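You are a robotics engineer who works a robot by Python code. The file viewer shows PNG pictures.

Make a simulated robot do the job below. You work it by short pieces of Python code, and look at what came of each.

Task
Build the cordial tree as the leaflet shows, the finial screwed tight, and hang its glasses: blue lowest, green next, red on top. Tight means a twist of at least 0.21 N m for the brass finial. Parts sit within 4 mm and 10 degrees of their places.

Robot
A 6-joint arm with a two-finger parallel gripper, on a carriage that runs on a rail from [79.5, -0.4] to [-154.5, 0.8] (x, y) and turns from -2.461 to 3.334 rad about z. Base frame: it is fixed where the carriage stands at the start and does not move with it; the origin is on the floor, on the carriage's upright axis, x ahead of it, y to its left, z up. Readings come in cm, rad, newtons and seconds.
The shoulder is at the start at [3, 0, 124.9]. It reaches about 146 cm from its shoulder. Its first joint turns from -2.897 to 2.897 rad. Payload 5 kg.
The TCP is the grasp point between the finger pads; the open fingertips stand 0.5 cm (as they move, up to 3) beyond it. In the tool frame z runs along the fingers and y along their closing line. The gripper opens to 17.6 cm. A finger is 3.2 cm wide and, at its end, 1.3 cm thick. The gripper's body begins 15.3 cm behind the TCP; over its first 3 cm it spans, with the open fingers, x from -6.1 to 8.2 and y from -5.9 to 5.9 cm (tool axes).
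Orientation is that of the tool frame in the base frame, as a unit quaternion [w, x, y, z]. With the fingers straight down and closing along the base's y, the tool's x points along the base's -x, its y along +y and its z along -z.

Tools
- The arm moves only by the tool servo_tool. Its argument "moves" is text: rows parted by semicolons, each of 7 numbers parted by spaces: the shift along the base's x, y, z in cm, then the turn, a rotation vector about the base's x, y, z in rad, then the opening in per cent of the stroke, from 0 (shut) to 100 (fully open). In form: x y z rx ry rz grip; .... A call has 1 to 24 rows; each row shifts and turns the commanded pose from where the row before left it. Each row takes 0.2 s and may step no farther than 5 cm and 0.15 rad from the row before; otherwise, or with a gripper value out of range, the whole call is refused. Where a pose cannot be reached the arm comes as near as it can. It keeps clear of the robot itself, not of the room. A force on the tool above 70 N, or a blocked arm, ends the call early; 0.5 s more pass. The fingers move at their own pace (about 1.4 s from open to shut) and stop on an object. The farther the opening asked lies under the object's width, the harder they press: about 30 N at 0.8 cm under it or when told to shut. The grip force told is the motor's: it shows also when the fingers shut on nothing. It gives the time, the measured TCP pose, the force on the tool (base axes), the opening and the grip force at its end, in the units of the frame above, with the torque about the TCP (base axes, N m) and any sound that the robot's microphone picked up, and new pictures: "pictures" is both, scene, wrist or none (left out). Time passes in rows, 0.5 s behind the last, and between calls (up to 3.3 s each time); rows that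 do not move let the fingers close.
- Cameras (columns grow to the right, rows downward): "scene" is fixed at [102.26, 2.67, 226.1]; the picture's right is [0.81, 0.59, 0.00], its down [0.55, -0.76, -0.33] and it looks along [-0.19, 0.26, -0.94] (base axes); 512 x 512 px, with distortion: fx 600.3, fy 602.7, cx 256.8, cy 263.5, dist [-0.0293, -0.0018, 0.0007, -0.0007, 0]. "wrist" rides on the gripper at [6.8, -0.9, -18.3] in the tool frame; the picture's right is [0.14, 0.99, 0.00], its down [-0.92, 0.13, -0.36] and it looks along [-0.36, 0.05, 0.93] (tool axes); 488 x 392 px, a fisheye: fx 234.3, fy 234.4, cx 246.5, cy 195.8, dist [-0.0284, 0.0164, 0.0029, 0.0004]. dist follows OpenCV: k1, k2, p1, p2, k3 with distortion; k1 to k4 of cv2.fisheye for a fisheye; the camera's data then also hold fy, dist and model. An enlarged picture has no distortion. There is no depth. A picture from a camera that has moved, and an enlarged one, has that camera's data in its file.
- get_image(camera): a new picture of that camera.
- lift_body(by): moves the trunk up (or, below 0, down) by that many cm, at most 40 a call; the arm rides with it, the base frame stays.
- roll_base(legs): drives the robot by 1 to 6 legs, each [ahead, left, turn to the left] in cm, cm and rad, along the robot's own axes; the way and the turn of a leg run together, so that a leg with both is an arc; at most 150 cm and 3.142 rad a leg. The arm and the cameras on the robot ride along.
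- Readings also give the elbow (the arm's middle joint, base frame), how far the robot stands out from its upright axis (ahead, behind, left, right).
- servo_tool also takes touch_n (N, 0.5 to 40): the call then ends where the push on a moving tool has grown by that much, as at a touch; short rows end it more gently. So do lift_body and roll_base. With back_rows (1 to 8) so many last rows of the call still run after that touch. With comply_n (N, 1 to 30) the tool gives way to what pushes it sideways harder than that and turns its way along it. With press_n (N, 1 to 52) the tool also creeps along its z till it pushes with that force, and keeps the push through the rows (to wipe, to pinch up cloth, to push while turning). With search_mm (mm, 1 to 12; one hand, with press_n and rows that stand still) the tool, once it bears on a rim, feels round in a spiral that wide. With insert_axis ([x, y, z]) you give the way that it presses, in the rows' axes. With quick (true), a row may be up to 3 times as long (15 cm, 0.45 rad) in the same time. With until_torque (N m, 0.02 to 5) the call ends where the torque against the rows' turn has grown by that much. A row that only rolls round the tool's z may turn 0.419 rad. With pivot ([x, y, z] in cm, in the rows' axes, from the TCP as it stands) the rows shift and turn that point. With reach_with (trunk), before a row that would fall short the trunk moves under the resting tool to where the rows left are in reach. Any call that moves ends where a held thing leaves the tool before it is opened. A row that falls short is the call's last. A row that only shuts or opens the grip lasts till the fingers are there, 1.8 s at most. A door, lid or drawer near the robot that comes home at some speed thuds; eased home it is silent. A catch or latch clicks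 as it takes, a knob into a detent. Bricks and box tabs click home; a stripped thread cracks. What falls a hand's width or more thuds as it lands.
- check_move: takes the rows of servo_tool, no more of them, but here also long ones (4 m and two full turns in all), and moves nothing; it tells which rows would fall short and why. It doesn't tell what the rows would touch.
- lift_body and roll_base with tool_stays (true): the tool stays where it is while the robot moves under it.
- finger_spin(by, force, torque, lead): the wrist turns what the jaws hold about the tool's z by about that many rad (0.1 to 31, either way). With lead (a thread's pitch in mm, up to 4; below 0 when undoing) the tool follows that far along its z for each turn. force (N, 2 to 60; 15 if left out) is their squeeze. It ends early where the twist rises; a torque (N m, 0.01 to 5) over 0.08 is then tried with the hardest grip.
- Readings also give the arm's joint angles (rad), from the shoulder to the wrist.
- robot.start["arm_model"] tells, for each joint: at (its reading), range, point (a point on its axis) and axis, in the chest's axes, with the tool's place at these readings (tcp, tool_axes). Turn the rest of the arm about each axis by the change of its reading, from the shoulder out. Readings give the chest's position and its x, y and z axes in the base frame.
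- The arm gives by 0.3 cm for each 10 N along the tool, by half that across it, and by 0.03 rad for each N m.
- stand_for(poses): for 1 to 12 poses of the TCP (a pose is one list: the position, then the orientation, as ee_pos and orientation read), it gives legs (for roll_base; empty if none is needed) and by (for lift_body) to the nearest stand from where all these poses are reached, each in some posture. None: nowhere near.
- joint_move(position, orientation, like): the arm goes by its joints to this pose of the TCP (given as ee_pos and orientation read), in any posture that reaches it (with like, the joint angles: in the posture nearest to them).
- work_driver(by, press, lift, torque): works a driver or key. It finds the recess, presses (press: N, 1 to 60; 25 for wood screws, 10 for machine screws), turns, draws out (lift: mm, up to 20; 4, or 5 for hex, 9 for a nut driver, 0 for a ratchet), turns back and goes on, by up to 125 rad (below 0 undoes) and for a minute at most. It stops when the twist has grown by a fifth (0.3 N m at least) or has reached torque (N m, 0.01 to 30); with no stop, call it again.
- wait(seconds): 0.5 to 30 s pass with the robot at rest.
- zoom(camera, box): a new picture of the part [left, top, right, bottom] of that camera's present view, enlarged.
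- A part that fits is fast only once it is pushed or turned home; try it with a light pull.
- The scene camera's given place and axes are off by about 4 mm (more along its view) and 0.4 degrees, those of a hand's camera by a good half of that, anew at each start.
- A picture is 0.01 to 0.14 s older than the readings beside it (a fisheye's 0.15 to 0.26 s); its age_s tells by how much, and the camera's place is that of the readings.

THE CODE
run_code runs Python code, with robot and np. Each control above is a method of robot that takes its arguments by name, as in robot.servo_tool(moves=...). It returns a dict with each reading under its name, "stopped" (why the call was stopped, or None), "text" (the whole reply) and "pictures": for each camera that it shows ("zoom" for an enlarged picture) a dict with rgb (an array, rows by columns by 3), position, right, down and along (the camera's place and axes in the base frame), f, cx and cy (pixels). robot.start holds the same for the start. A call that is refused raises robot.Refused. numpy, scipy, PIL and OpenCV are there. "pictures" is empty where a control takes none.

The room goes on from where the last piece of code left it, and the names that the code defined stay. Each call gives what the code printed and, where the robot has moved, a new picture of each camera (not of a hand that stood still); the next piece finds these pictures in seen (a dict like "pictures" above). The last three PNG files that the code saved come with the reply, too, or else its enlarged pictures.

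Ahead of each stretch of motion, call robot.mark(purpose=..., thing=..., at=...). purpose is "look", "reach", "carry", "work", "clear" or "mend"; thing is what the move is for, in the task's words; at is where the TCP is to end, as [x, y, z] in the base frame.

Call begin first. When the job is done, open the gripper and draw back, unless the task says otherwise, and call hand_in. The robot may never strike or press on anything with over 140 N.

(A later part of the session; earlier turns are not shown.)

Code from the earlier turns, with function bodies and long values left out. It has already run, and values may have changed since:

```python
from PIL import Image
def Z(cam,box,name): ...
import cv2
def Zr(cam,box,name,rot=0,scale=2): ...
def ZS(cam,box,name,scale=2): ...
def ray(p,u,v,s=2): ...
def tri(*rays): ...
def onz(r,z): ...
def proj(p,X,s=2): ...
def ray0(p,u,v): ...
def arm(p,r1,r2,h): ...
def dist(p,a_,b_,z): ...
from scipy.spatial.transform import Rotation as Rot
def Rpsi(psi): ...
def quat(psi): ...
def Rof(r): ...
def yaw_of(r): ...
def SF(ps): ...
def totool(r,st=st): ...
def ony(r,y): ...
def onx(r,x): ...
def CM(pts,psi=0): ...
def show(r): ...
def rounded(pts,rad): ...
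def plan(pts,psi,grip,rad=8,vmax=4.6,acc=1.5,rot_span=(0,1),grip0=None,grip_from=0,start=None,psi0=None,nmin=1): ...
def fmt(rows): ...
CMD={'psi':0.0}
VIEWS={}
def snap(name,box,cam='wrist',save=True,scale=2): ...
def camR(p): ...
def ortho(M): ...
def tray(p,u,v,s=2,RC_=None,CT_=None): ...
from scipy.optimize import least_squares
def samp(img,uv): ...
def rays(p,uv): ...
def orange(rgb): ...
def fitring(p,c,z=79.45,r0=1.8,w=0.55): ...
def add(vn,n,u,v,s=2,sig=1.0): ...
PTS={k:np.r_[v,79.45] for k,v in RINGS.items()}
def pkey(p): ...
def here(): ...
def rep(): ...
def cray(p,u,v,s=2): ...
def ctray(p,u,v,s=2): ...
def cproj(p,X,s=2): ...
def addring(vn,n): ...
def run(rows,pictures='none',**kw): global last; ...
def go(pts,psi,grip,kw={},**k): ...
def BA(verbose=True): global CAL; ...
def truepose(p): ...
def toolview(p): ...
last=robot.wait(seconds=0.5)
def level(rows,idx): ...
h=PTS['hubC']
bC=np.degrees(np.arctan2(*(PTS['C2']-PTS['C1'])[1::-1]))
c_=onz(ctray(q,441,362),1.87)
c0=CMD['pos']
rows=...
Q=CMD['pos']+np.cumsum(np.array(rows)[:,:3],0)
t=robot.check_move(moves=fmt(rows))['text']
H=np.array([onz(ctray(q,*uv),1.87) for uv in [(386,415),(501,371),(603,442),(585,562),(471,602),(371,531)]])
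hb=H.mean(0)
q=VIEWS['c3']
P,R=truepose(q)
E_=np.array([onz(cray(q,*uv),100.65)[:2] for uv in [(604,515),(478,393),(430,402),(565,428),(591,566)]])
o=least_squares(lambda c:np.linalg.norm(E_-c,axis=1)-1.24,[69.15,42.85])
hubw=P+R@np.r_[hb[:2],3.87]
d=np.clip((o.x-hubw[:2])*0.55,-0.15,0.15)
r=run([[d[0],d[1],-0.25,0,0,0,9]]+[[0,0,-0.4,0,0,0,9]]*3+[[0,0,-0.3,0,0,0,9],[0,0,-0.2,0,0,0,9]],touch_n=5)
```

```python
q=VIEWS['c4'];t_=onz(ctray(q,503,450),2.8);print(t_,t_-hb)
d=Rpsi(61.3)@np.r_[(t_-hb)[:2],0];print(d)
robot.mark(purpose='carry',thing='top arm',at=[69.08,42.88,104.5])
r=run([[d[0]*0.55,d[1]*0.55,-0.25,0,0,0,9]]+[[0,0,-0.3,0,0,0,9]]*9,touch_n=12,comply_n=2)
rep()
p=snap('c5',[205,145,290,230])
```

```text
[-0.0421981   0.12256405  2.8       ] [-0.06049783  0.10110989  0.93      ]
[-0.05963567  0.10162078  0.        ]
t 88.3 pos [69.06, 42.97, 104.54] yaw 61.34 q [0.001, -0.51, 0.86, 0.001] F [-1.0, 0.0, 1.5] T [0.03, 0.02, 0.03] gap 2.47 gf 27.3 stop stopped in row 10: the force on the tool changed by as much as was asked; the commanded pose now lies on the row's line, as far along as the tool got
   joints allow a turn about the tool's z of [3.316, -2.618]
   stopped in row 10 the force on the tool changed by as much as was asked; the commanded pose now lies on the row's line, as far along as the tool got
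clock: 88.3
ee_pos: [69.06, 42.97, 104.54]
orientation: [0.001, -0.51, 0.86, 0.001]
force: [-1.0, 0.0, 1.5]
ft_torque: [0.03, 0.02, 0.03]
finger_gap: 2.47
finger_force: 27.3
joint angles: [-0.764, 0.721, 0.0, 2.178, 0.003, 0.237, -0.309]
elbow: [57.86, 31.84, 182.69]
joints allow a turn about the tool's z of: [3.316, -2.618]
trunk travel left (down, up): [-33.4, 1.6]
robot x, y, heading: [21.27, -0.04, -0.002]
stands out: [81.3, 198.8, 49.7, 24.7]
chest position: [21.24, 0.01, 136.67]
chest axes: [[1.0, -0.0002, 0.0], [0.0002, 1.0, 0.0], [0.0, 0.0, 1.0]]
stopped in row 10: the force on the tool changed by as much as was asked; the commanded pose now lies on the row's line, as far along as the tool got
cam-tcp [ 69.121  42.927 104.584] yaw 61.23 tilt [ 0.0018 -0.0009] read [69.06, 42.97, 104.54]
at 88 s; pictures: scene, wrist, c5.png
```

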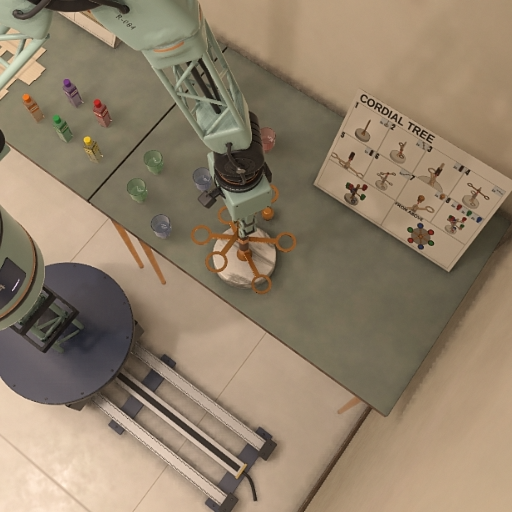

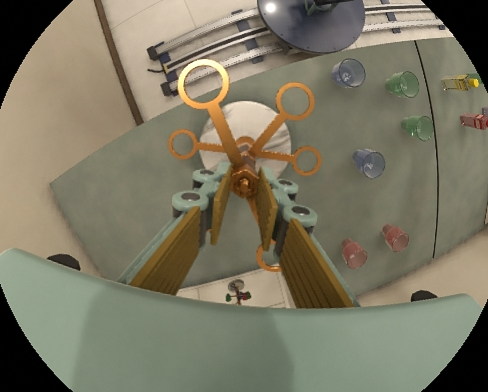

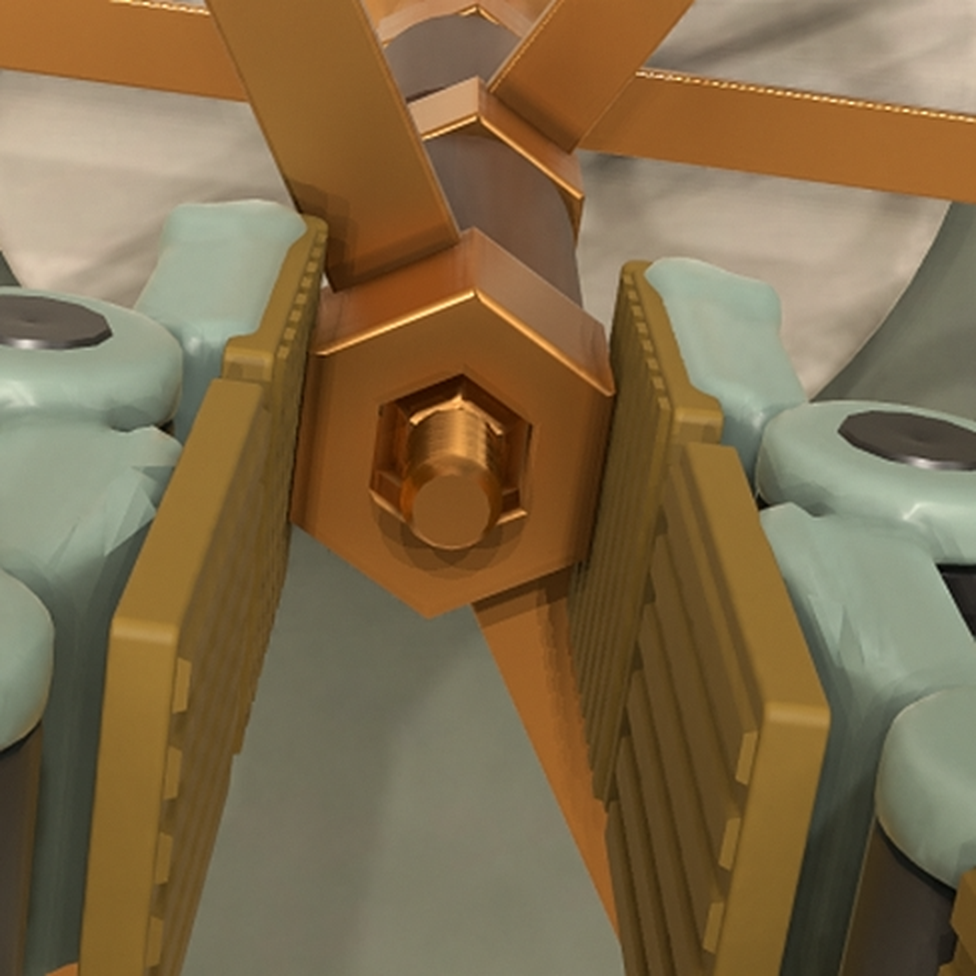

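```python
snap('c5_thread',[232,170,258,196])
snap('c5_g',[320,50,445,185],save=False);snap('c5_r',[330,205,420,280],save=False)
def circ(c,r,z,n=90):
    t=np.linspace(0,2*np.pi,n);return np.stack([c[0]+r*np.cos(t),c[1]+r*np.sin(t),np.full(n,z)],1)
def overlay(vn,curves,name,crop=None,s=4):
    p=VIEWS[vn];im=cv2.resize(p['rgb'],None,fx=s,fy=s,interpolation=cv2.INTER_CUBIC).copy()
    for C in curves:
        for u,v in cproj(p,C,s): cv2.circle(im,(int(round(u)),int(round(v))),1,(0,255,255),-1)
    if crop: im=im[crop[1]:crop[3],crop[0]:crop[2]]
    Image.fromarray(im).save(name+'.png')
f=PTS['fin'];T=f[2]
overlay('a_sp',[circ(f,0.9,T),circ(f,1.6,T-0.9),circ(f,1.6,T-2.1),circ(f,1.0,T-2.6),circ(f,1.0,T-4.0)],'ov1',crop=(180,700,980,1250))
overlay('w1',[circ(f,0.9,T,50),circ(f,1.6,T-0.9,50),circ(f,1.6,T-2.1,50),circ(f,1.0,T-2.6,50),circ(f,1.0,T-4.0,50)],'ov2',crop=(1800,1800,2500,2300),s=8)
```

```text
at 88 s; pictures: c5_thread.png, ov1.png, ov2.png
```

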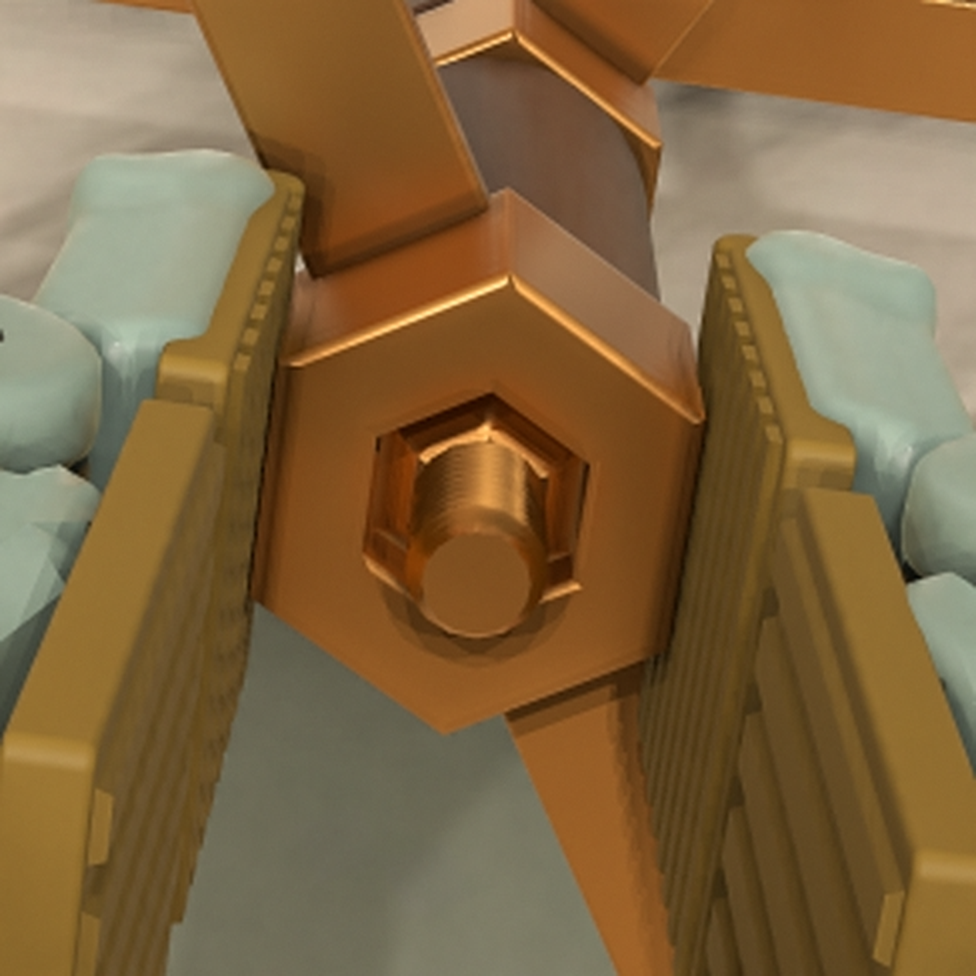

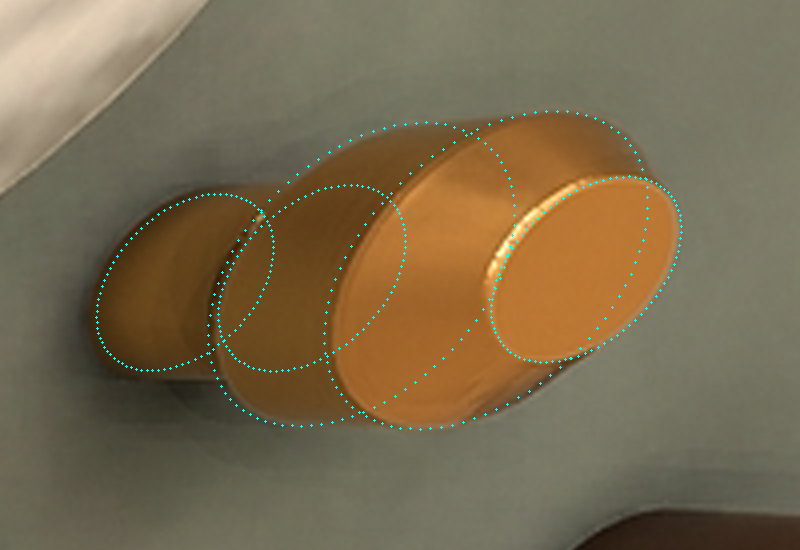

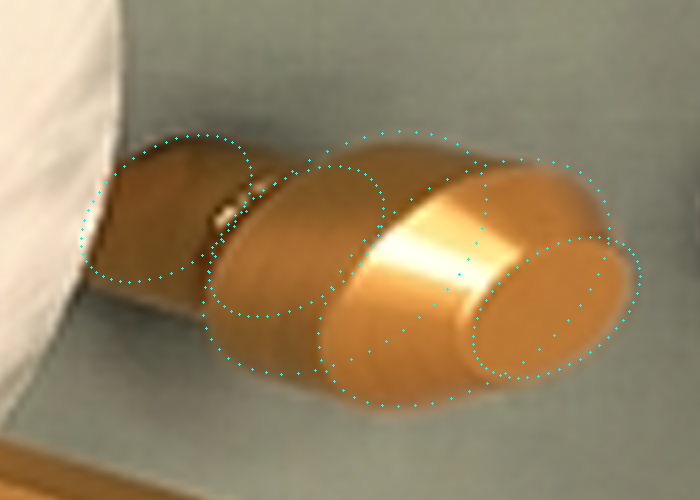

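```python
def planR(pts,Ra,Rb,grip,rad=8,vmax=4.4,acc=1.0,rot_span=(0,1),start=None,nmin=1,wmax=0.145):
    s0=CMD['pos'] if start is None else np.array(start,float)
    P=rounded([s0]+list(pts),rad)
    S=np.r_[0,np.cumsum(np.linalg.norm(np.diff(P,axis=0),axis=1))];L=S[-1]
    rv=Rot.from_matrix(Rb@Ra.T).as_rotvec();ang=np.linalg.norm(rv)
    for n in range(nmin,80):
        k=np.arange(n);v=np.minimum(vmax,np.minimum((k+0.7)*acc,(n-k-0.4)*acc))
        if v.sum()<L: continue
        v=v*L/v.sum();s=np.r_[0,np.cumsum(v)]
        t=np.clip((np.arange(n+1)/n-rot_span[0])/(rot_span[1]-rot_span[0]),0,1)
        w=0.7*t+0.3*(3*t*t-2*t**3)
        if np.abs(np.diff(w)*ang).max()<=wmax: break
    Q=np.stack([np.interp(s,S,P[:,j]) for j in range(3)],1)
    return [list(Q[i+1]-Q[i])+list(rv*(w[i+1]-w[i]))+[grip] for i in range(n)]
def trace(rows,Ra,start=None):
    P=(CMD['pos'] if start is None else np.array(start,float)).copy();R=Ra.copy();out=[(P.copy(),R.copy())]
    for r_ in rows:
        P=P+r_[:3];R=Rot.from_rotvec(r_[3:6]).as_matrix()@R;out.append((P.copy(),R.copy()))
    return out
POST=np.array([69.13,42.88])
def treepts(glasses=()):
    out=[]
    for z in np.arange(83,104.3,0.5): out+=list(circ(POST,1.5 if z<102.8 else 0.4,z,12))
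    for th,z in ((-28.7,86.95),(31.3,93.95),(91.3,100.95)):
        for sg in (1,-1):
            e=sg*np.array([np.cos(np.radians(th)),np.sin(np.radians(th))])
            for dz in (-0.25,0.25):
                out+=list(circ(POST+10*e,2.45,z+dz,40))
                for s in np.arange(1.5,8,0.4):
                    for w in (-0.6,0.6): out.append(np.r_[POST+s*e+w*np.array([-e[1],e[0]]),z+dz])
    return np.array(out)
def boxd(X,lo,hi): return np.linalg.norm(np.maximum(0,np.maximum(np.array(lo)-X,X-np.array(hi))),axis=1)
def clearance(P,R,pts,gap):
    X=(pts-P)@R;g=gap/2;Y=X.copy();Y[:,1]=np.abs(Y[:,1])
    d=[boxd(Y,(-1.6,g,-1.2),(1.6,g+1.4,3.0)),boxd(Y,(-1.9,g,-9),(1.9,g+3.4,-1.2)),boxd(Y,(-1.9,g,-15.3),(1.9,max(g+3.4,7),-9)),boxd(Y,(-6.1,0,-18.3),(8.2,6.5,-15.3)),boxd(Y,(-7,0,-35),(10.5,9,-18.3))]
    return [round(float(x.min()),1) for x in d]
TP=treepts()
al=np.radians(25);psiF=-40;u=-np.array([np.cos(np.radians(psiF)),np.sin(np.radians(psiF)),0]);ax=np.sin(al)*u+np.cos(al)*np.array([0,0,1])
Rt=Rot.from_rotvec(np.cross([0,0,1],u)*al).as_matrix()@Rpsi(psiF);print(Rt[:,2],-ax)
G=np.r_[PTS['fin'][:2],82.22];Tg=G+1.7*ax
CMD['pos']=np.array([69.1,42.93,104.55]);CMD['psi']=61.3
robot.mark(purpose='clear',thing='top arm',at=[69.1,42.93,104.55])
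r=run([[0,0,0,0,0,0,28]])
rows=planR([(69.1,42.93,110),Tg+24*ax,Tg],Rpsi(61.3),Rt,28,rad=[2.0,9],rot_span=(0.13,0.8))
for P,R in trace(rows,Rpsi(61.3)): print(P.round(1),clearance(P,R,TP,4.9))
print(len(rows),robot.check_move(moves=fmt(rows))['text'])
```

```text
[ 0.32374437 -0.27165378 -0.90630779] [ 0.32374437 -0.27165378 -0.90630779]
t 89.2 pos [69.05, 42.97, 104.53] yaw 61.34 q [0.001, -0.51, 0.86, 0.001] F [0.1, 0.3, 0.2] T [-0.01, 0.0, -0.03] gap 4.94 gf 0.1 stop None
   mean force [0.13, 0.17, 0.51]
   joints allow a turn about the tool's z of [3.316, -2.618]
[ 69.1  42.9 104.6] [0.8, 2.7, 9.8, 15.8, 18.8]
[ 69.1  42.9 105. ] [0.9, 3.0, 10.2, 16.3, 19.3]
[ 69.1  42.9 106. ] [1.0, 3.8, 11.2, 17.3, 20.3]
[ 69.1  42.9 107.6] [2.1, 5.2, 12.8, 18.9, 21.9]
[ 68.8  43.6 109.5] [3.0, 6.9, 14.6, 20.8, 23.8]
[ 67.6  45.9 109.3] [2.4, 6.6, 14.4, 20.7, 23.7]
[ 66.4  48.1 108.8] [2.4, 6.2, 14.0, 20.3, 23.3]
[ 65.2  50.4 108.3] [4.1, 6.2, 13.8, 20.1, 23.0]
[ 64.   52.7 107.8] [4.0, 7.4, 14.1, 20.3, 23.0]
[ 62.8  55.  107.3] [3.7, 7.9, 14.9, 21.0, 23.4]
[ 61.7  57.2 106.5] [3.6, 7.7, 15.5, 21.8, 23.9]
[ 60.8  59.3 105.1] [4.0, 7.2, 14.8, 21.0, 23.9]
[ 60.4  60.6 102.9] [4.8, 6.5, 13.6, 19.4, 22.4]
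[ 60.8  60.8 100.3] [5.4, 5.8, 12.0, 17.2, 20.2]
[61.5 60.4 97.8] [5.9, 5.7, 10.3, 14.9, 17.9]
[62.3 59.7 95.5] [6.3, 5.9, 8.7, 12.7, 15.6]
[63.2 59.  93.1] [6.1, 6.3, 7.5, 10.4, 13.2]
[64.  58.3 90.7] [4.6, 6.0, 6.8, 8.1, 10.8]
[64.9 57.6 88.3] [4.2, 3.8, 6.8, 5.8, 8.3]
[65.6 57.  86.4] [4.2, 2.5, 6.8, 4.0, 6.3]
[66.1 56.6 85. ] [4.2, 2.2, 6.8, 3.0, 4.8]
[66.4 56.3 84.1] [4.3, 2.2, 6.1, 2.6, 3.9]
[66.5 56.2 83.8] [4.4, 2.2, 5.7, 2.5, 3.6]
22 every row is in reach
at 89 s; pictures: scene, wrist
```

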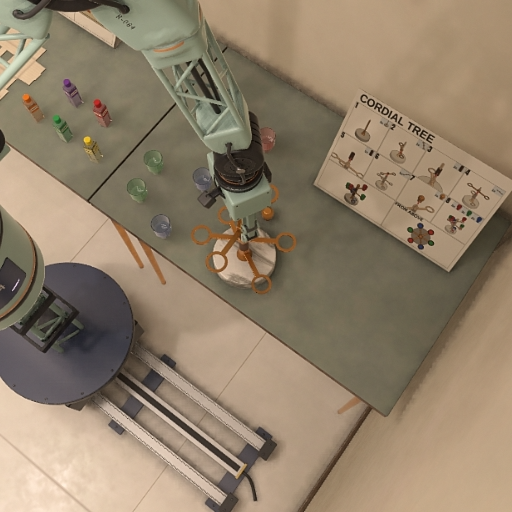

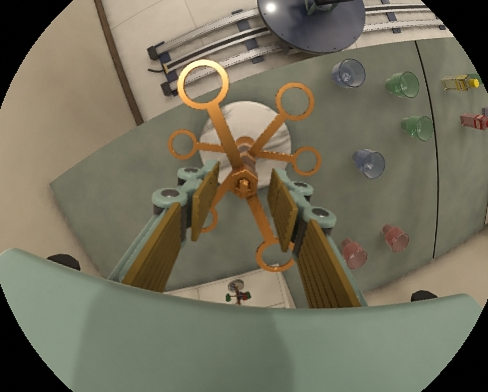

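```python
AM=robot.start['arm_model'];JI=[0,1,3,4,5,6]
def FK(q,chest):
    R=np.eye(3);t=np.zeros(3)
    for i in JI:
        a=np.array(AM['axis'][i]);p=np.array(AM['point'][i]);Ri=Rot.from_rotvec(a/np.linalg.norm(a)*(q[i]-AM['at'][i])).as_matrix()
        t=t+R@(p-Ri@p);R=R@Ri
    return np.array(chest)+t+R@np.array(AM['tcp']),R@ortho(np.array(AM['tool_axes']).T)
def IK(P,R,q0,chest):
    def res(x):
        q=np.array(q0,float);q[JI]=x;p,r_=FK(q,chest)
        return np.r_[(p-P)/30,Rot.from_matrix(r_@R.T).as_rotvec(),1e-3*(x-np.array(q0)[JI])]
    o=least_squares(res,np.array(q0)[JI]);q=np.array(q0,float);q[JI]=o.x;return q
def jpath(tr,q0=None,chest=None,pr=True):
    q=np.array(last['joint angles']) if q0 is None else q0;chest=last['chest position'] if chest is None else chest;out=[]
    for P,R in tr:
        q=IK(P,R,q,chest);out.append(q)
        if pr: print(P.round(1),q[JI].round(2))
    return np.array(out)
print(FK(last['joint angles'],last['chest position'])[0],last['ee_pos'])
J=jpath(trace(rows,Rpsi(61.3)))
```

```text
[ 69.03669825  42.97280731 104.49191963] [69.05, 42.97, 104.53]
[ 69.1  42.9 104.6] [-0.76  0.72  2.17  0.    0.24 -0.31]
[ 69.1  42.9 105. ] [-0.76  0.72  2.17  0.    0.25 -0.31]
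[ 69.1  42.9 106. ] [-0.76  0.7   2.17  0.    0.27 -0.31]
[ 69.1  42.9 107.6] [-0.76  0.67  2.17 -0.01  0.29 -0.29]
[ 68.8  43.6 109.5] [-0.78  0.64  2.18 -0.06  0.3  -0.12]
[ 67.6  45.9 109.3] [-0.84  0.65  2.18 -0.15  0.28  0.11]
[ 66.4  48.1 108.8] [-0.89  0.66  2.17 -0.27  0.26  0.4 ]
[ 65.2  50.4 108.3] [-0.94  0.67  2.16 -0.42  0.26  0.71]
[ 64.   52.7 107.8] [-1.    0.69  2.14 -0.55  0.28  1.03]
[ 62.8  55.  107.3] [-1.05  0.71  2.12 -0.65  0.31  1.3 ]
[ 61.7  57.2 106.5] [-1.1   0.73  2.08 -0.71  0.35  1.54]
[ 60.8  59.3 105.1] [-1.14  0.77  2.04 -0.75  0.4   1.76]
[ 60.4  60.6 102.9] [-1.17  0.82  2.   -0.79  0.43  1.96]
[ 60.8  60.8 100.3] [-1.18  0.87  1.97 -0.83  0.46  2.14]
[61.5 60.4 97.8] [-1.18  0.91  1.95 -0.87  0.48  2.31]
[62.3 59.7 95.5] [-1.18  0.95  1.93 -0.89  0.5   2.45]
[63.2 59.  93.1] [-1.17  0.99  1.91 -0.91  0.51  2.58]
[64.  58.3 90.7] [-1.16  1.04  1.89 -0.92  0.53  2.68]
[64.9 57.6 88.3] [-1.15  1.07  1.87 -0.95  0.52  2.75]
[65.6 57.  86.4] [-1.14  1.1   1.86 -0.99  0.51  2.78]
[66.1 56.6 85. ] [-1.13  1.12  1.86 -1.02  0.5   2.81]
[66.4 56.3 84.1] [-1.12  1.13  1.85 -1.03  0.5   2.82]
[66.5 56.2 83.8] [-1.12  1.14  1.85 -1.04  0.49  2.83]
at 89 s; pictures: none, as the robot has not moved
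```

```python
psiF=-36;u=-np.array([np.cos(np.radians(psiF)),np.sin(np.radians(psiF)),0]);ax=np.sin(al)*u+np.cos(al)*np.array([0,0,1])
Rt=Rot.from_rotvec(np.cross([0,0,1],u)*al).as_matrix()@Rpsi(psiF);Tg=G+1.7*ax
print(clearance(Tg,Rt,TP,4.9))
rows=planR([(69.1,42.93,110),Tg+24*ax,Tg+5*ax],Rpsi(61.3),Rt,28,rad=[2.0,9],rot_span=(0.14,0.93))
print(np.min([clearance(P,R,TP,4.9) for P,R in trace(rows,Rpsi(61.3))[3:]],0))
t=robot.check_move(moves=fmt(rows))['text'];print(len(rows),t)
robot.mark(purpose='reach',thing='finial',at=[float(x) for x in Tg])
if t.startswith('every'):
    r=run(rows);print(r['joint angles'],CMD['pos'],Rot.from_matrix(Rof(r)@Rt.T).as_rotvec())
    p=snap('f_a',[195,120,305,230])
    snap('f_s',[215,130,315,230],cam='scene')
```

```text
[4.4, 2.2, 5.4, 2.4, 3.5]
[2.2 3.6 6.4 5.7 8.3]
18 every row is in reach
t 93.1 pos [64.66, 57.27, 88.54] yaw -35.95 q [0.208, 0.301, 0.928, -0.068] F [-0.7, 0.9, 0.6] T [0.01, 0.01, 0.02] gap 4.94 gf 0.0 stop None
   joints allow a turn about the tool's z of [0.175, -5.76]
[-1.155, 1.068, 0.0, 1.895, -1.031, 0.508, 2.777] [64.77241367 57.41468125 88.29226217] [-0.00372695 -0.00344486  0.0008044 ]
at 93 s; pictures: scene, wrist, f_a.png, f_s.png
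```

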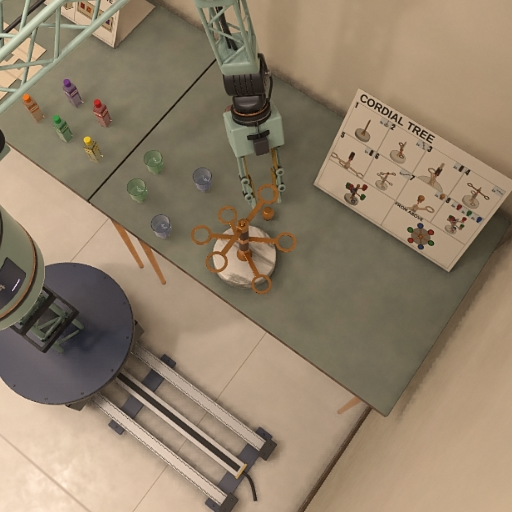

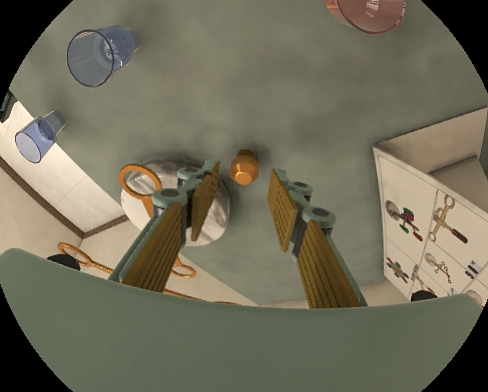

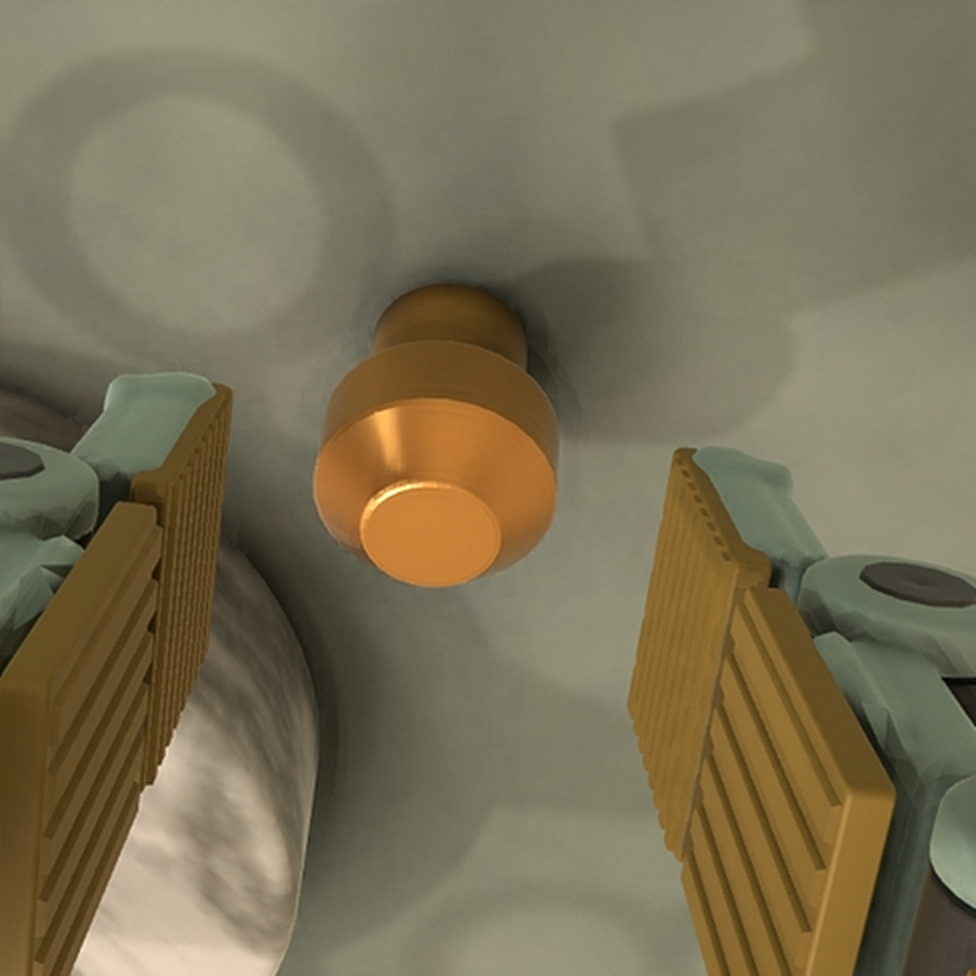

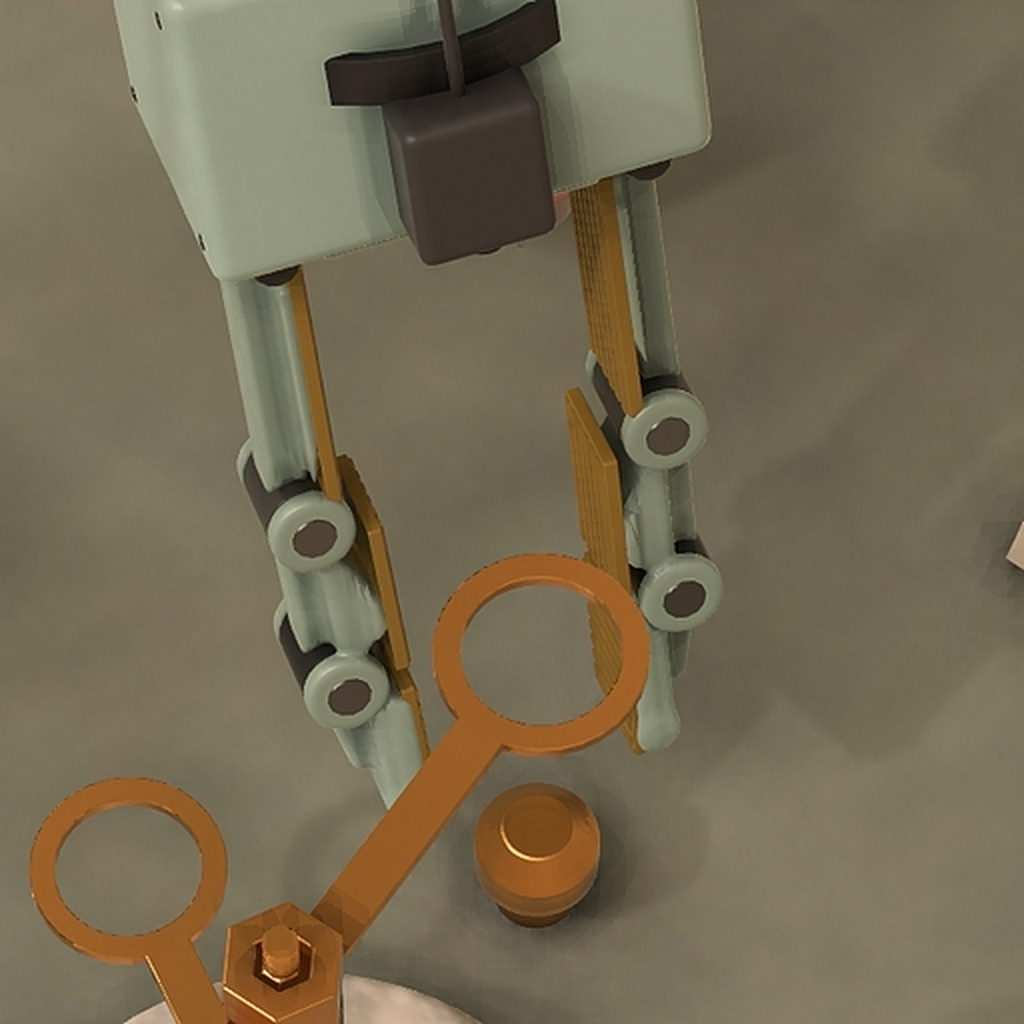

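```python
q=VIEWS['f_a'];P,R=truepose(q);ft=onz(cray(q,430,534),83.67);print(ft,P,R.T@(np.r_[ft[:2],82.22]-P))
snap('f_b1',[55,12,150,107],save=False)
tgt=np.r_[(ft[:2]+G[:2])/2,82.22]+1.7*ax
d=tgt-(P+np.array(last['ee_pos'])+CMD['pos'])/3;print(d)
rows=planR([CMD['pos']+d],Rt,Rt,28,vmax=0.5,acc=0.3)
r=run(rows,touch_n=6)
p=snap('f_b',[205,145,290,230])
print(r['joint angles'])
```

```text
[67.09320222 55.55656187 83.67      ] [64.71679638 57.32641174 88.5012616 ] [-0.00909822 -0.03422586  6.94497418]
[ 1.78054843 -1.26128392 -4.68378469]
t 96.0 pos [66.61, 56.05, 83.34] yaw -35.95 q [0.208, 0.301, 0.928, -0.068] F [0.2, 0.1, 0.5] T [-0.01, 0.01, 0.0] gap 4.94 gf 0.0 stop None
   joints allow a turn about the tool's z of [0.175, -5.76]
[-1.126, 1.141, 0.0, 1.871, -1.141, 0.48, 2.866]
at 96 s; pictures: scene, wrist, f_b.png
```

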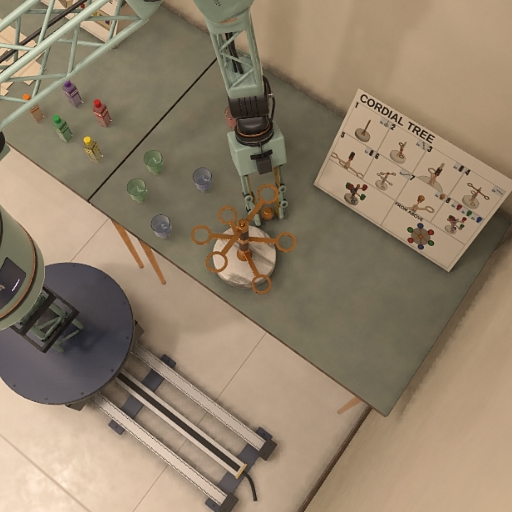

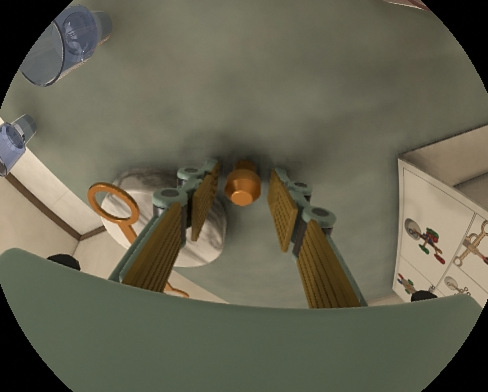

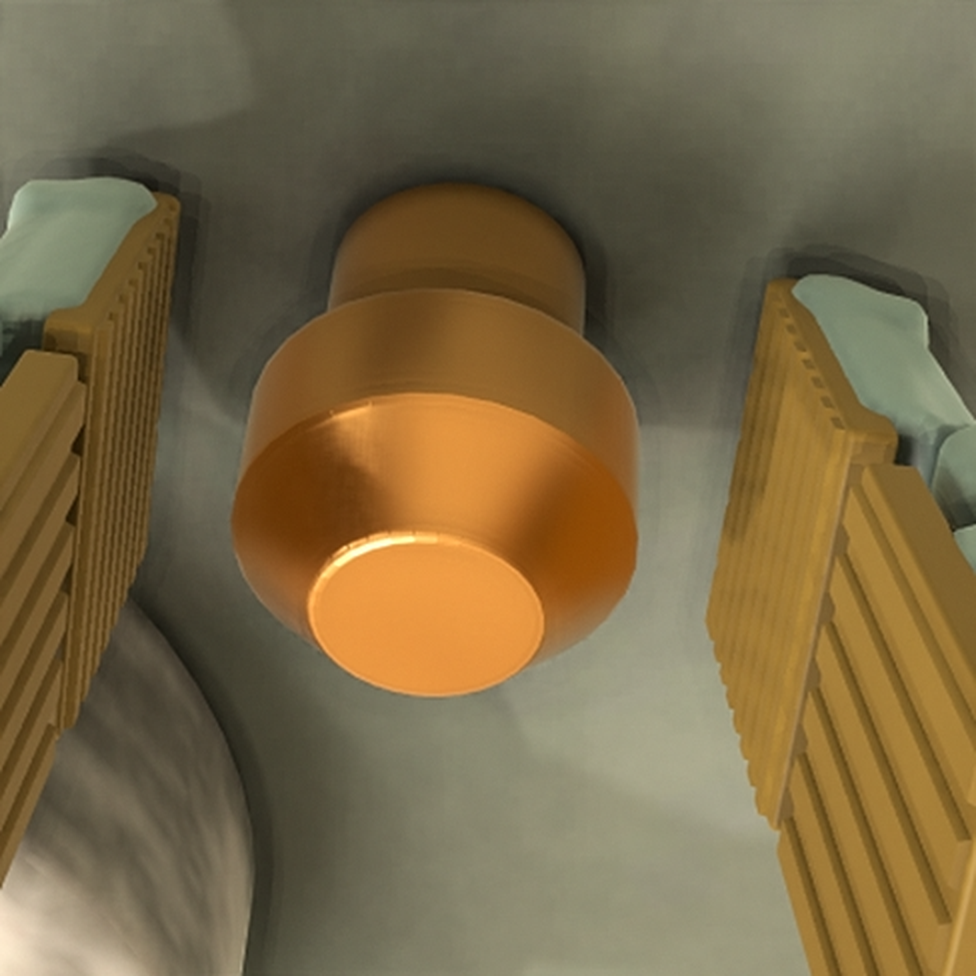

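```python
q=VIEWS['f_b'];P,R=truepose(q);ft=onz(cray(q,426,614),83.67);print(ft,P,R.T@(np.r_[ft[:2],82.22]-P))
r=run([[0,0,0.1,0,0,0,24],[0,0,0,0,0,0,13]])
assert 2.8<r['finger_gap']<3.3
z0=r['ee_pos'][2]
c0=CMD['pos'].copy();c1=c0+9*u
robot.mark(purpose='carry',thing='finial',at=[float(x) for x in c1])
rows=planR([c0+[0,0,1.4]+0.6*u,c1+[0,0,1.4]-0.3*u,c1+[0,0,0.5]],Rt,Rt,13,rad=[1.4,1.0],vmax=2.5,acc=0.6)
r=run(rows)
r=run([[0,0,-0.2,0,0,0,13]]*4,touch_n=3)
p=snap('f_c',[205,145,290,230])
print(r['joint angles'])
```

```text
[67.21760718 55.65890819 83.67      ] [66.66676637 56.14048834 83.56540108] [-0.08679223 -0.06840749  1.52749358]
t 96.6 pos [66.7, 56.18, 83.57] yaw -35.93 q [0.208, 0.301, 0.928, -0.067] F [-0.1, 1.3, 0.2] T [0.02, -0.03, 0.02] gap 3.08 gf 21.9 stop None
   joints allow a turn about the tool's z of [0.175, -5.76]
t 98.5 pos [59.17, 61.55, 84.28] yaw -36.04 q [0.208, 0.302, 0.928, -0.067] F [0.6, -0.1, -1.8] T [-0.03, -0.02, 0.0] gap 3.08 gf 29.3 stop None
   joints allow a turn about the tool's z of [0.175, -5.76]
t 100.0 pos [59.17, 61.38, 83.58] yaw -36.00 q [0.206, 0.302, 0.928, -0.065] F [-0.4, 0.2, -0.3] T [0.0, 0.0, -0.02] gap 3.08 gf 29.4 stop stopped in row 4: the force on the tool changed by as much as was asked; the commanded pose now lies on the row's line, as far along as the tool got
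   joints allow a turn about the tool's z of [0.175, -5.76]
   stopped in row 4 the force on the tool changed by as much as was asked; the commanded pose now lies on the row's line, as far along as the tool got
clock: 100.0
ee_pos: [59.17, 61.38, 83.58]
orientation: [0.206, 0.302, 0.928, -0.065]
force: [-0.4, 0.2, -0.3]
ft_torque: [0.0, 0.0, -0.02]
finger_gap: 3.08
finger_force: 29.4
joint angles: [-1.246, 1.147, 0.0, 1.822, -0.969, 0.513, 2.806]
elbow: [43.7, 57.82, 159.26]
joints allow a turn about the tool's z of: [0.175, -5.76]
trunk travel left (down, up): [-33.4, 1.6]
robot x, y, heading: [21.27, -0.04, -0.002]
stands out: [81.3, 198.8, 76.5, 24.7]
chest position: [21.25, 0.02, 136.67]
chest axes: [[1.0, -0.0002, 0.0], [0.0002, 1.0, 0.0], [0.0, 0.0, 1.0]]
stopped in row 4: the force on the tool changed by as much as was asked; the commanded pose now lies on the row's line, as far along as the tool got
[-1.246, 1.147, 0.0, 1.822, -0.969, 0.513, 2.806]
at 100 s; pictures: scene, wrist, f_c.png
```

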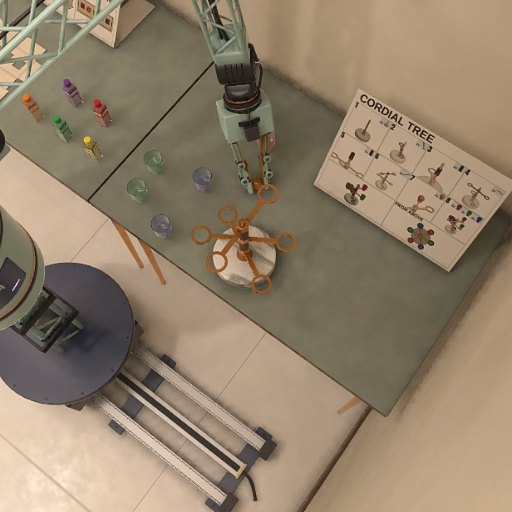

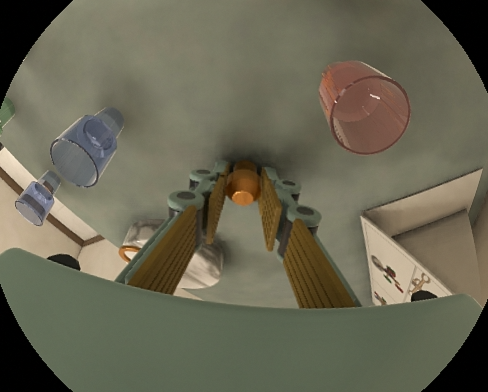

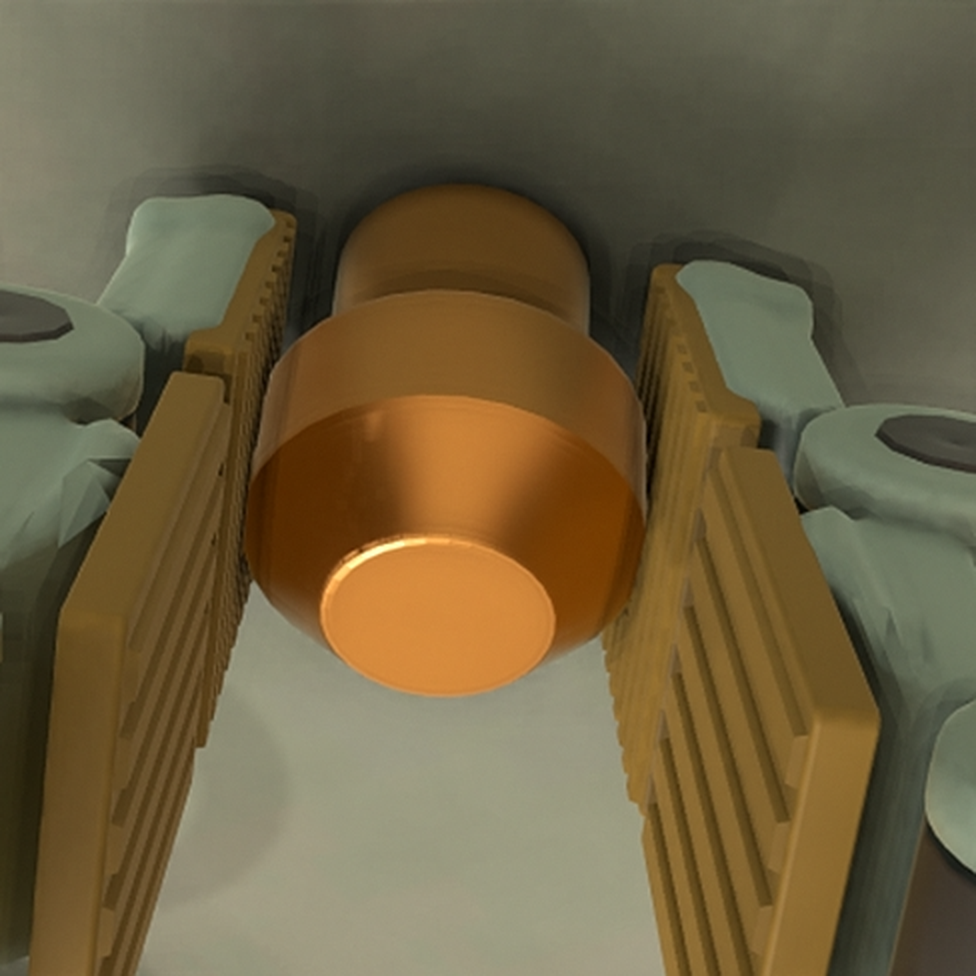

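```python
q=VIEWS['f_c'];P,R=truepose(q);ft=onz(cray(q,438,616),83.67);print(ft,P)
snap('f_c_red',[310,52,420,162],save=False);snap('f_c_blue',[40,95,140,195],save=False)
CMD['pos']=(P+np.array(last['ee_pos']))/2;CMD['psi']=-36
Tv=np.r_[ft[:2]+(CMD['pos']-P)[:2],83.75];Rv=Rpsi(-36)
rv=Rot.from_matrix(Rv@Rt.T).as_rotvec();d=Tv-CMD['pos']
w=np.array([0.16,0.26,0.24,0.16,0.11,0.07])
rows=[[0,0,0,0,0,0,27]]+[list(d*x)+list(rv*x)+[27] for x in w]
tr=trace(rows,Rt);print([clearance(a,b,TP,4.8) for a,b in tr][-1]);J=jpath(tr)
robot.mark(purpose='reach',thing='finial',at=[float(x) for x in Tv])
r=run(rows);CMD['psi']=-36;rep();print(r['joint angles'])
p=snap('f_d',[205,145,290,230])
```

```text
[59.90450032 60.90625262 83.67      ] [59.17509583 61.39570695 83.70179682]
[7.1, 5.3, 7.3, 3.5, 2.7]
[59.2 61.4 83.6] [-1.24  1.15  1.82 -0.97  0.51  2.8 ]
[59.2 61.4 83.6] [-1.24  1.15  1.82 -0.97  0.51  2.8 ]
[59.3 61.3 83.7] [-1.21  1.13  1.85 -0.94  0.44  2.76]
[59.5 61.2 83.7] [-1.16  1.11  1.88 -0.87  0.33  2.64]
[59.7 61.1 83.7] [-1.11  1.09  1.9  -0.7   0.23  2.43]
[59.8 61.  83.7] [-1.08  1.09  1.91 -0.47  0.17  2.17]
[59.9 60.9 83.7] [-1.06  1.09  1.91 -0.21  0.15  1.89]
[59.9 60.9 83.8] [-1.04  1.09  1.92  0.    0.14  1.67]
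t 101.9 pos [59.92, 60.75, 83.67] yaw -36.00 q [0.003, 0.309, 0.951, 0.001] F [-0.2, -0.5, -0.8] T [0.04, -0.01, -0.03] gap 4.65 gf 0.1 stop None
   joints allow a turn about the tool's z of [1.396, -4.712]
cam-tcp [60.05  60.918 83.796] yaw -35.95 tilt [ 0.0001 -0.0091] read [59.92, 60.75, 83.67]
[-1.044, 1.086, 0.0, 1.918, -0.063, 0.136, 1.733]
at 102 s; pictures: scene, wrist, f_d.png
```

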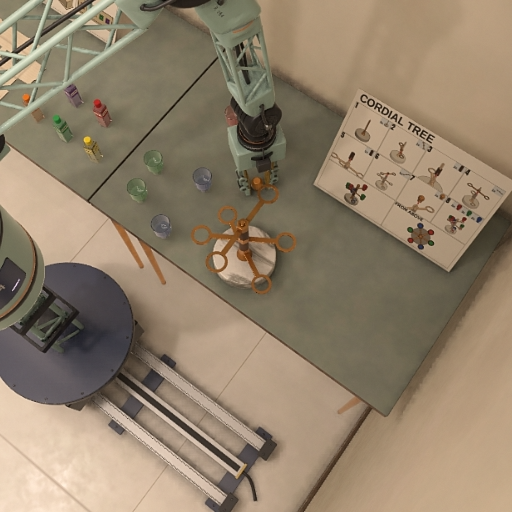

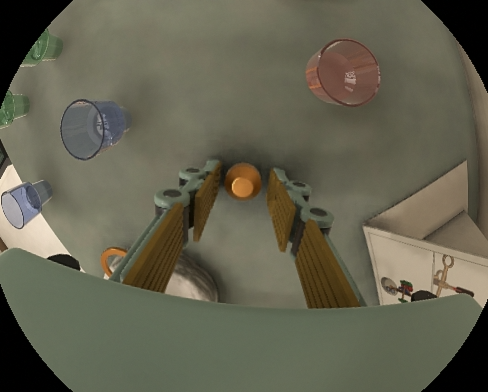

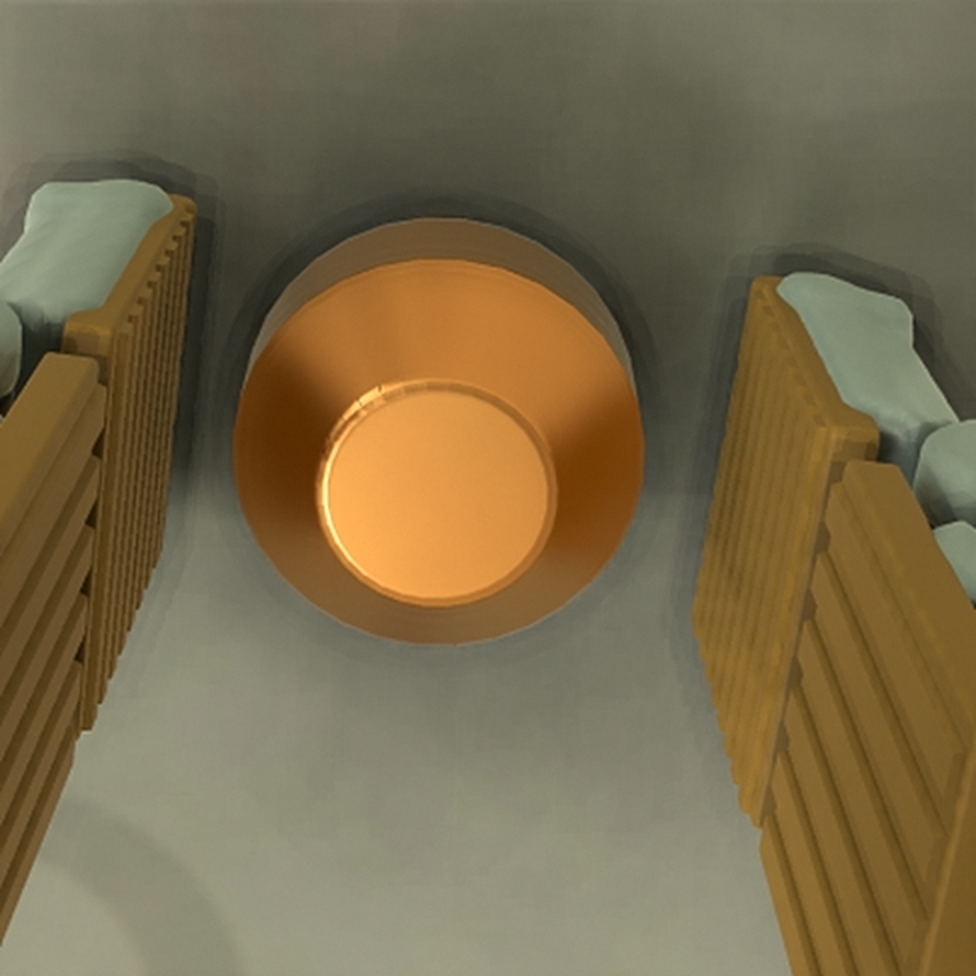

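```python
q=VIEWS['f_d'];a_=onz(ctray(q,437,496),0.08)
E_=np.array([onz(ctray(q,*uv),0.93)[:2] for uv in [(234,450),(643,460),(440,260),(440,645)]])
o=least_squares(lambda c:np.linalg.norm(E_-c[:2],axis=1)-c[2],[0,0,1.6]);print(a_,o.x)
snap('f_d_red',[298,30,392,124],save=False);snap('f_d_blue',[50,85,140,175],save=False)
d=Rpsi(-36)@np.r_[o.x[:2],0];print(d)
r=run([[d[0]*0.7,d[1]*0.7,0,0,0.003,0,24],[0,0,0,0,0,0,12]])
rep()
p=snap('f_e',[205,145,290,230])
```

```text
[ 0.30750555 -0.11455259  0.08      ] [ 0.31634875 -0.11792657  1.58381029]
[-0.32524701  0.09054053  0.        ]
t 103.2 pos [59.76, 60.93, 83.77] yaw -35.89 q [0.0, 0.308, 0.951, 0.002] F [-0.3, -0.3, 0.7] T [0.0, 0.03, -0.03] gap 3.1 gf 27.6 stop None
   joints allow a turn about the tool's z of [1.396, -4.712]
cam-tcp [59.849 60.962 83.779] yaw -35.86 tilt [0.0058 0.0005] read [59.76, 60.93, 83.77]
at 103 s; pictures: scene, wrist, f_e.png
```

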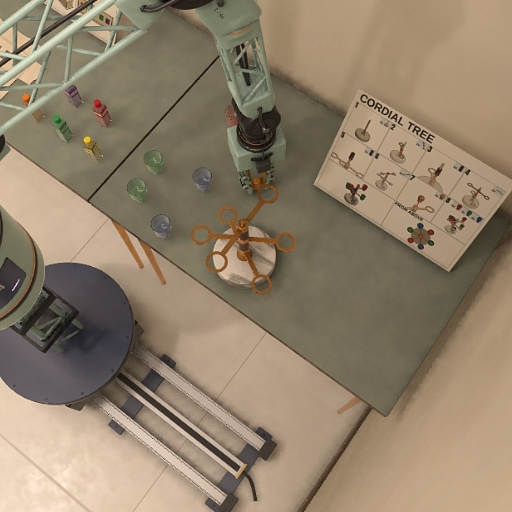

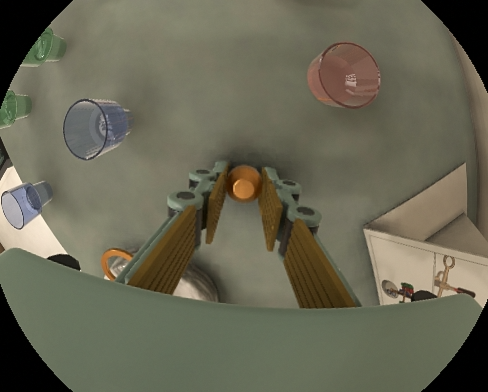

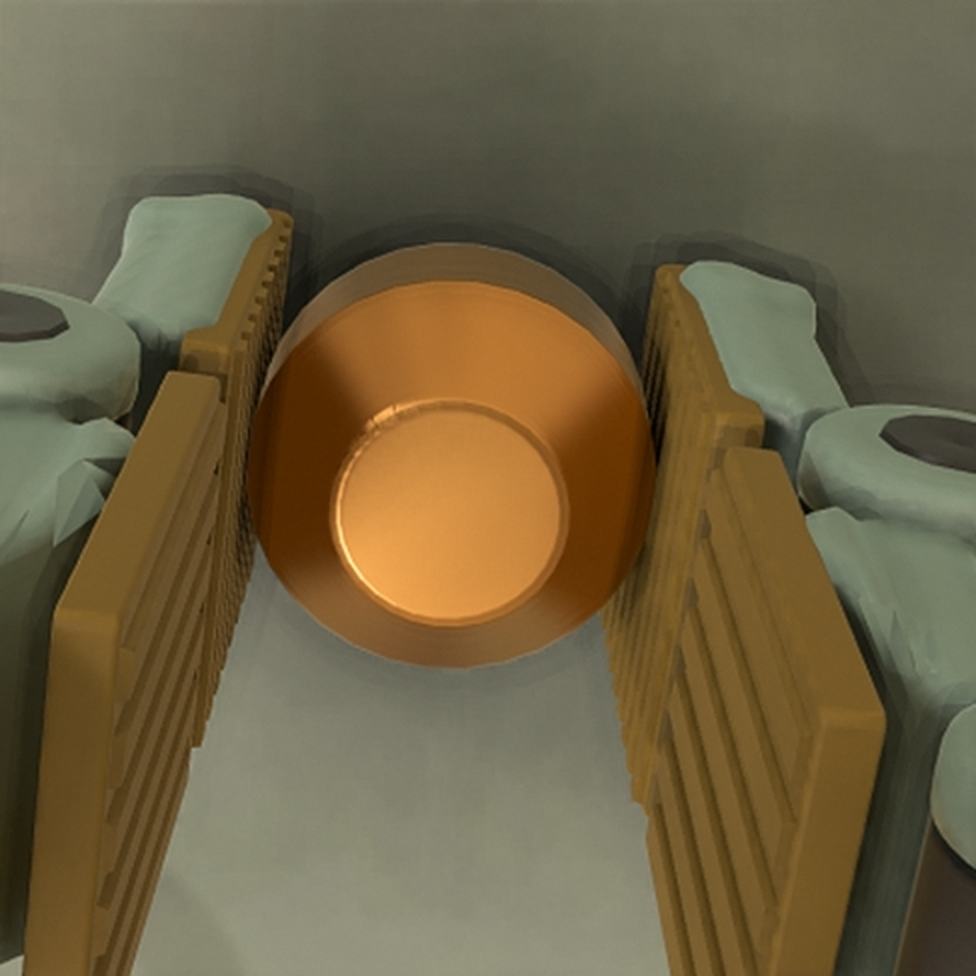

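```python
q=VIEWS['f_e']
E_=np.array([onz(ctray(q,*uv),0.95)[:2] for uv in [(249,470),(657,480),(452,281),(452,667)]])
o=least_squares(lambda c:np.linalg.norm(E_-c[:2],axis=1)-c[2],[0,0,1.6]);fo=o.x[:2];print(o.x,onz(ctray(q,450,517),0.1))
CMD['pos']=np.array([59.8,60.96,83.76])
tg=np.r_[np.array([69.1,42.9])-(Rpsi(135)@np.r_[fo,0])[:2],109.1];print(tg)
robot.mark(purpose='carry',thing='finial',at=[float(x) for x in tg])
rows=planR([(59.8,60.96,111),(tg[0],tg[1],110.8),tg],Rpsi(-36),Rpsi(135),12,rad=[7,1.6],rot_span=(0.09,1.0),acc=1.1,wmax=0.149)
tr=trace(rows,Rpsi(-36));print(len(rows),[min(clearance(a,b,TP,3.2)) for a,b in tr])
print(np.array([a for a,b in tr])[-8:].round(1))
t=robot.check_move(moves=fmt(rows[:24]))['text'];print(t)
```

```text
[0.14906568 0.0180891  1.59317383] [0.14815089 0.00486616 0.1       ]
[ 69.00738558  43.01819628 109.1       ]
26 [2.8, 2.9, 3.4, 3.5, 4.0, 5.3, 6.5, 5.9, 5.4, 4.9, 4.6, 5.2, 6.4, 6.8, 7.1, 7.2, 7.0, 6.8, 6.7, 6.7, 6.3, 5.1, 4.2, 4.0, 3.4, 2.7, 2.4]
[[ 64.7  51.4 110.9]
 [ 65.7  49.5 110.9]
 [ 66.6  47.7 110.9]
 [ 67.5  45.9 110.8]
 [ 68.4  44.2 110.8]
 [ 68.9  43.2 110.2]
 [ 69.   43.  109.4]
 [ 69.   43.  109.1]]
every row is in reach
at 103 s; pictures: scene, wrist
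```

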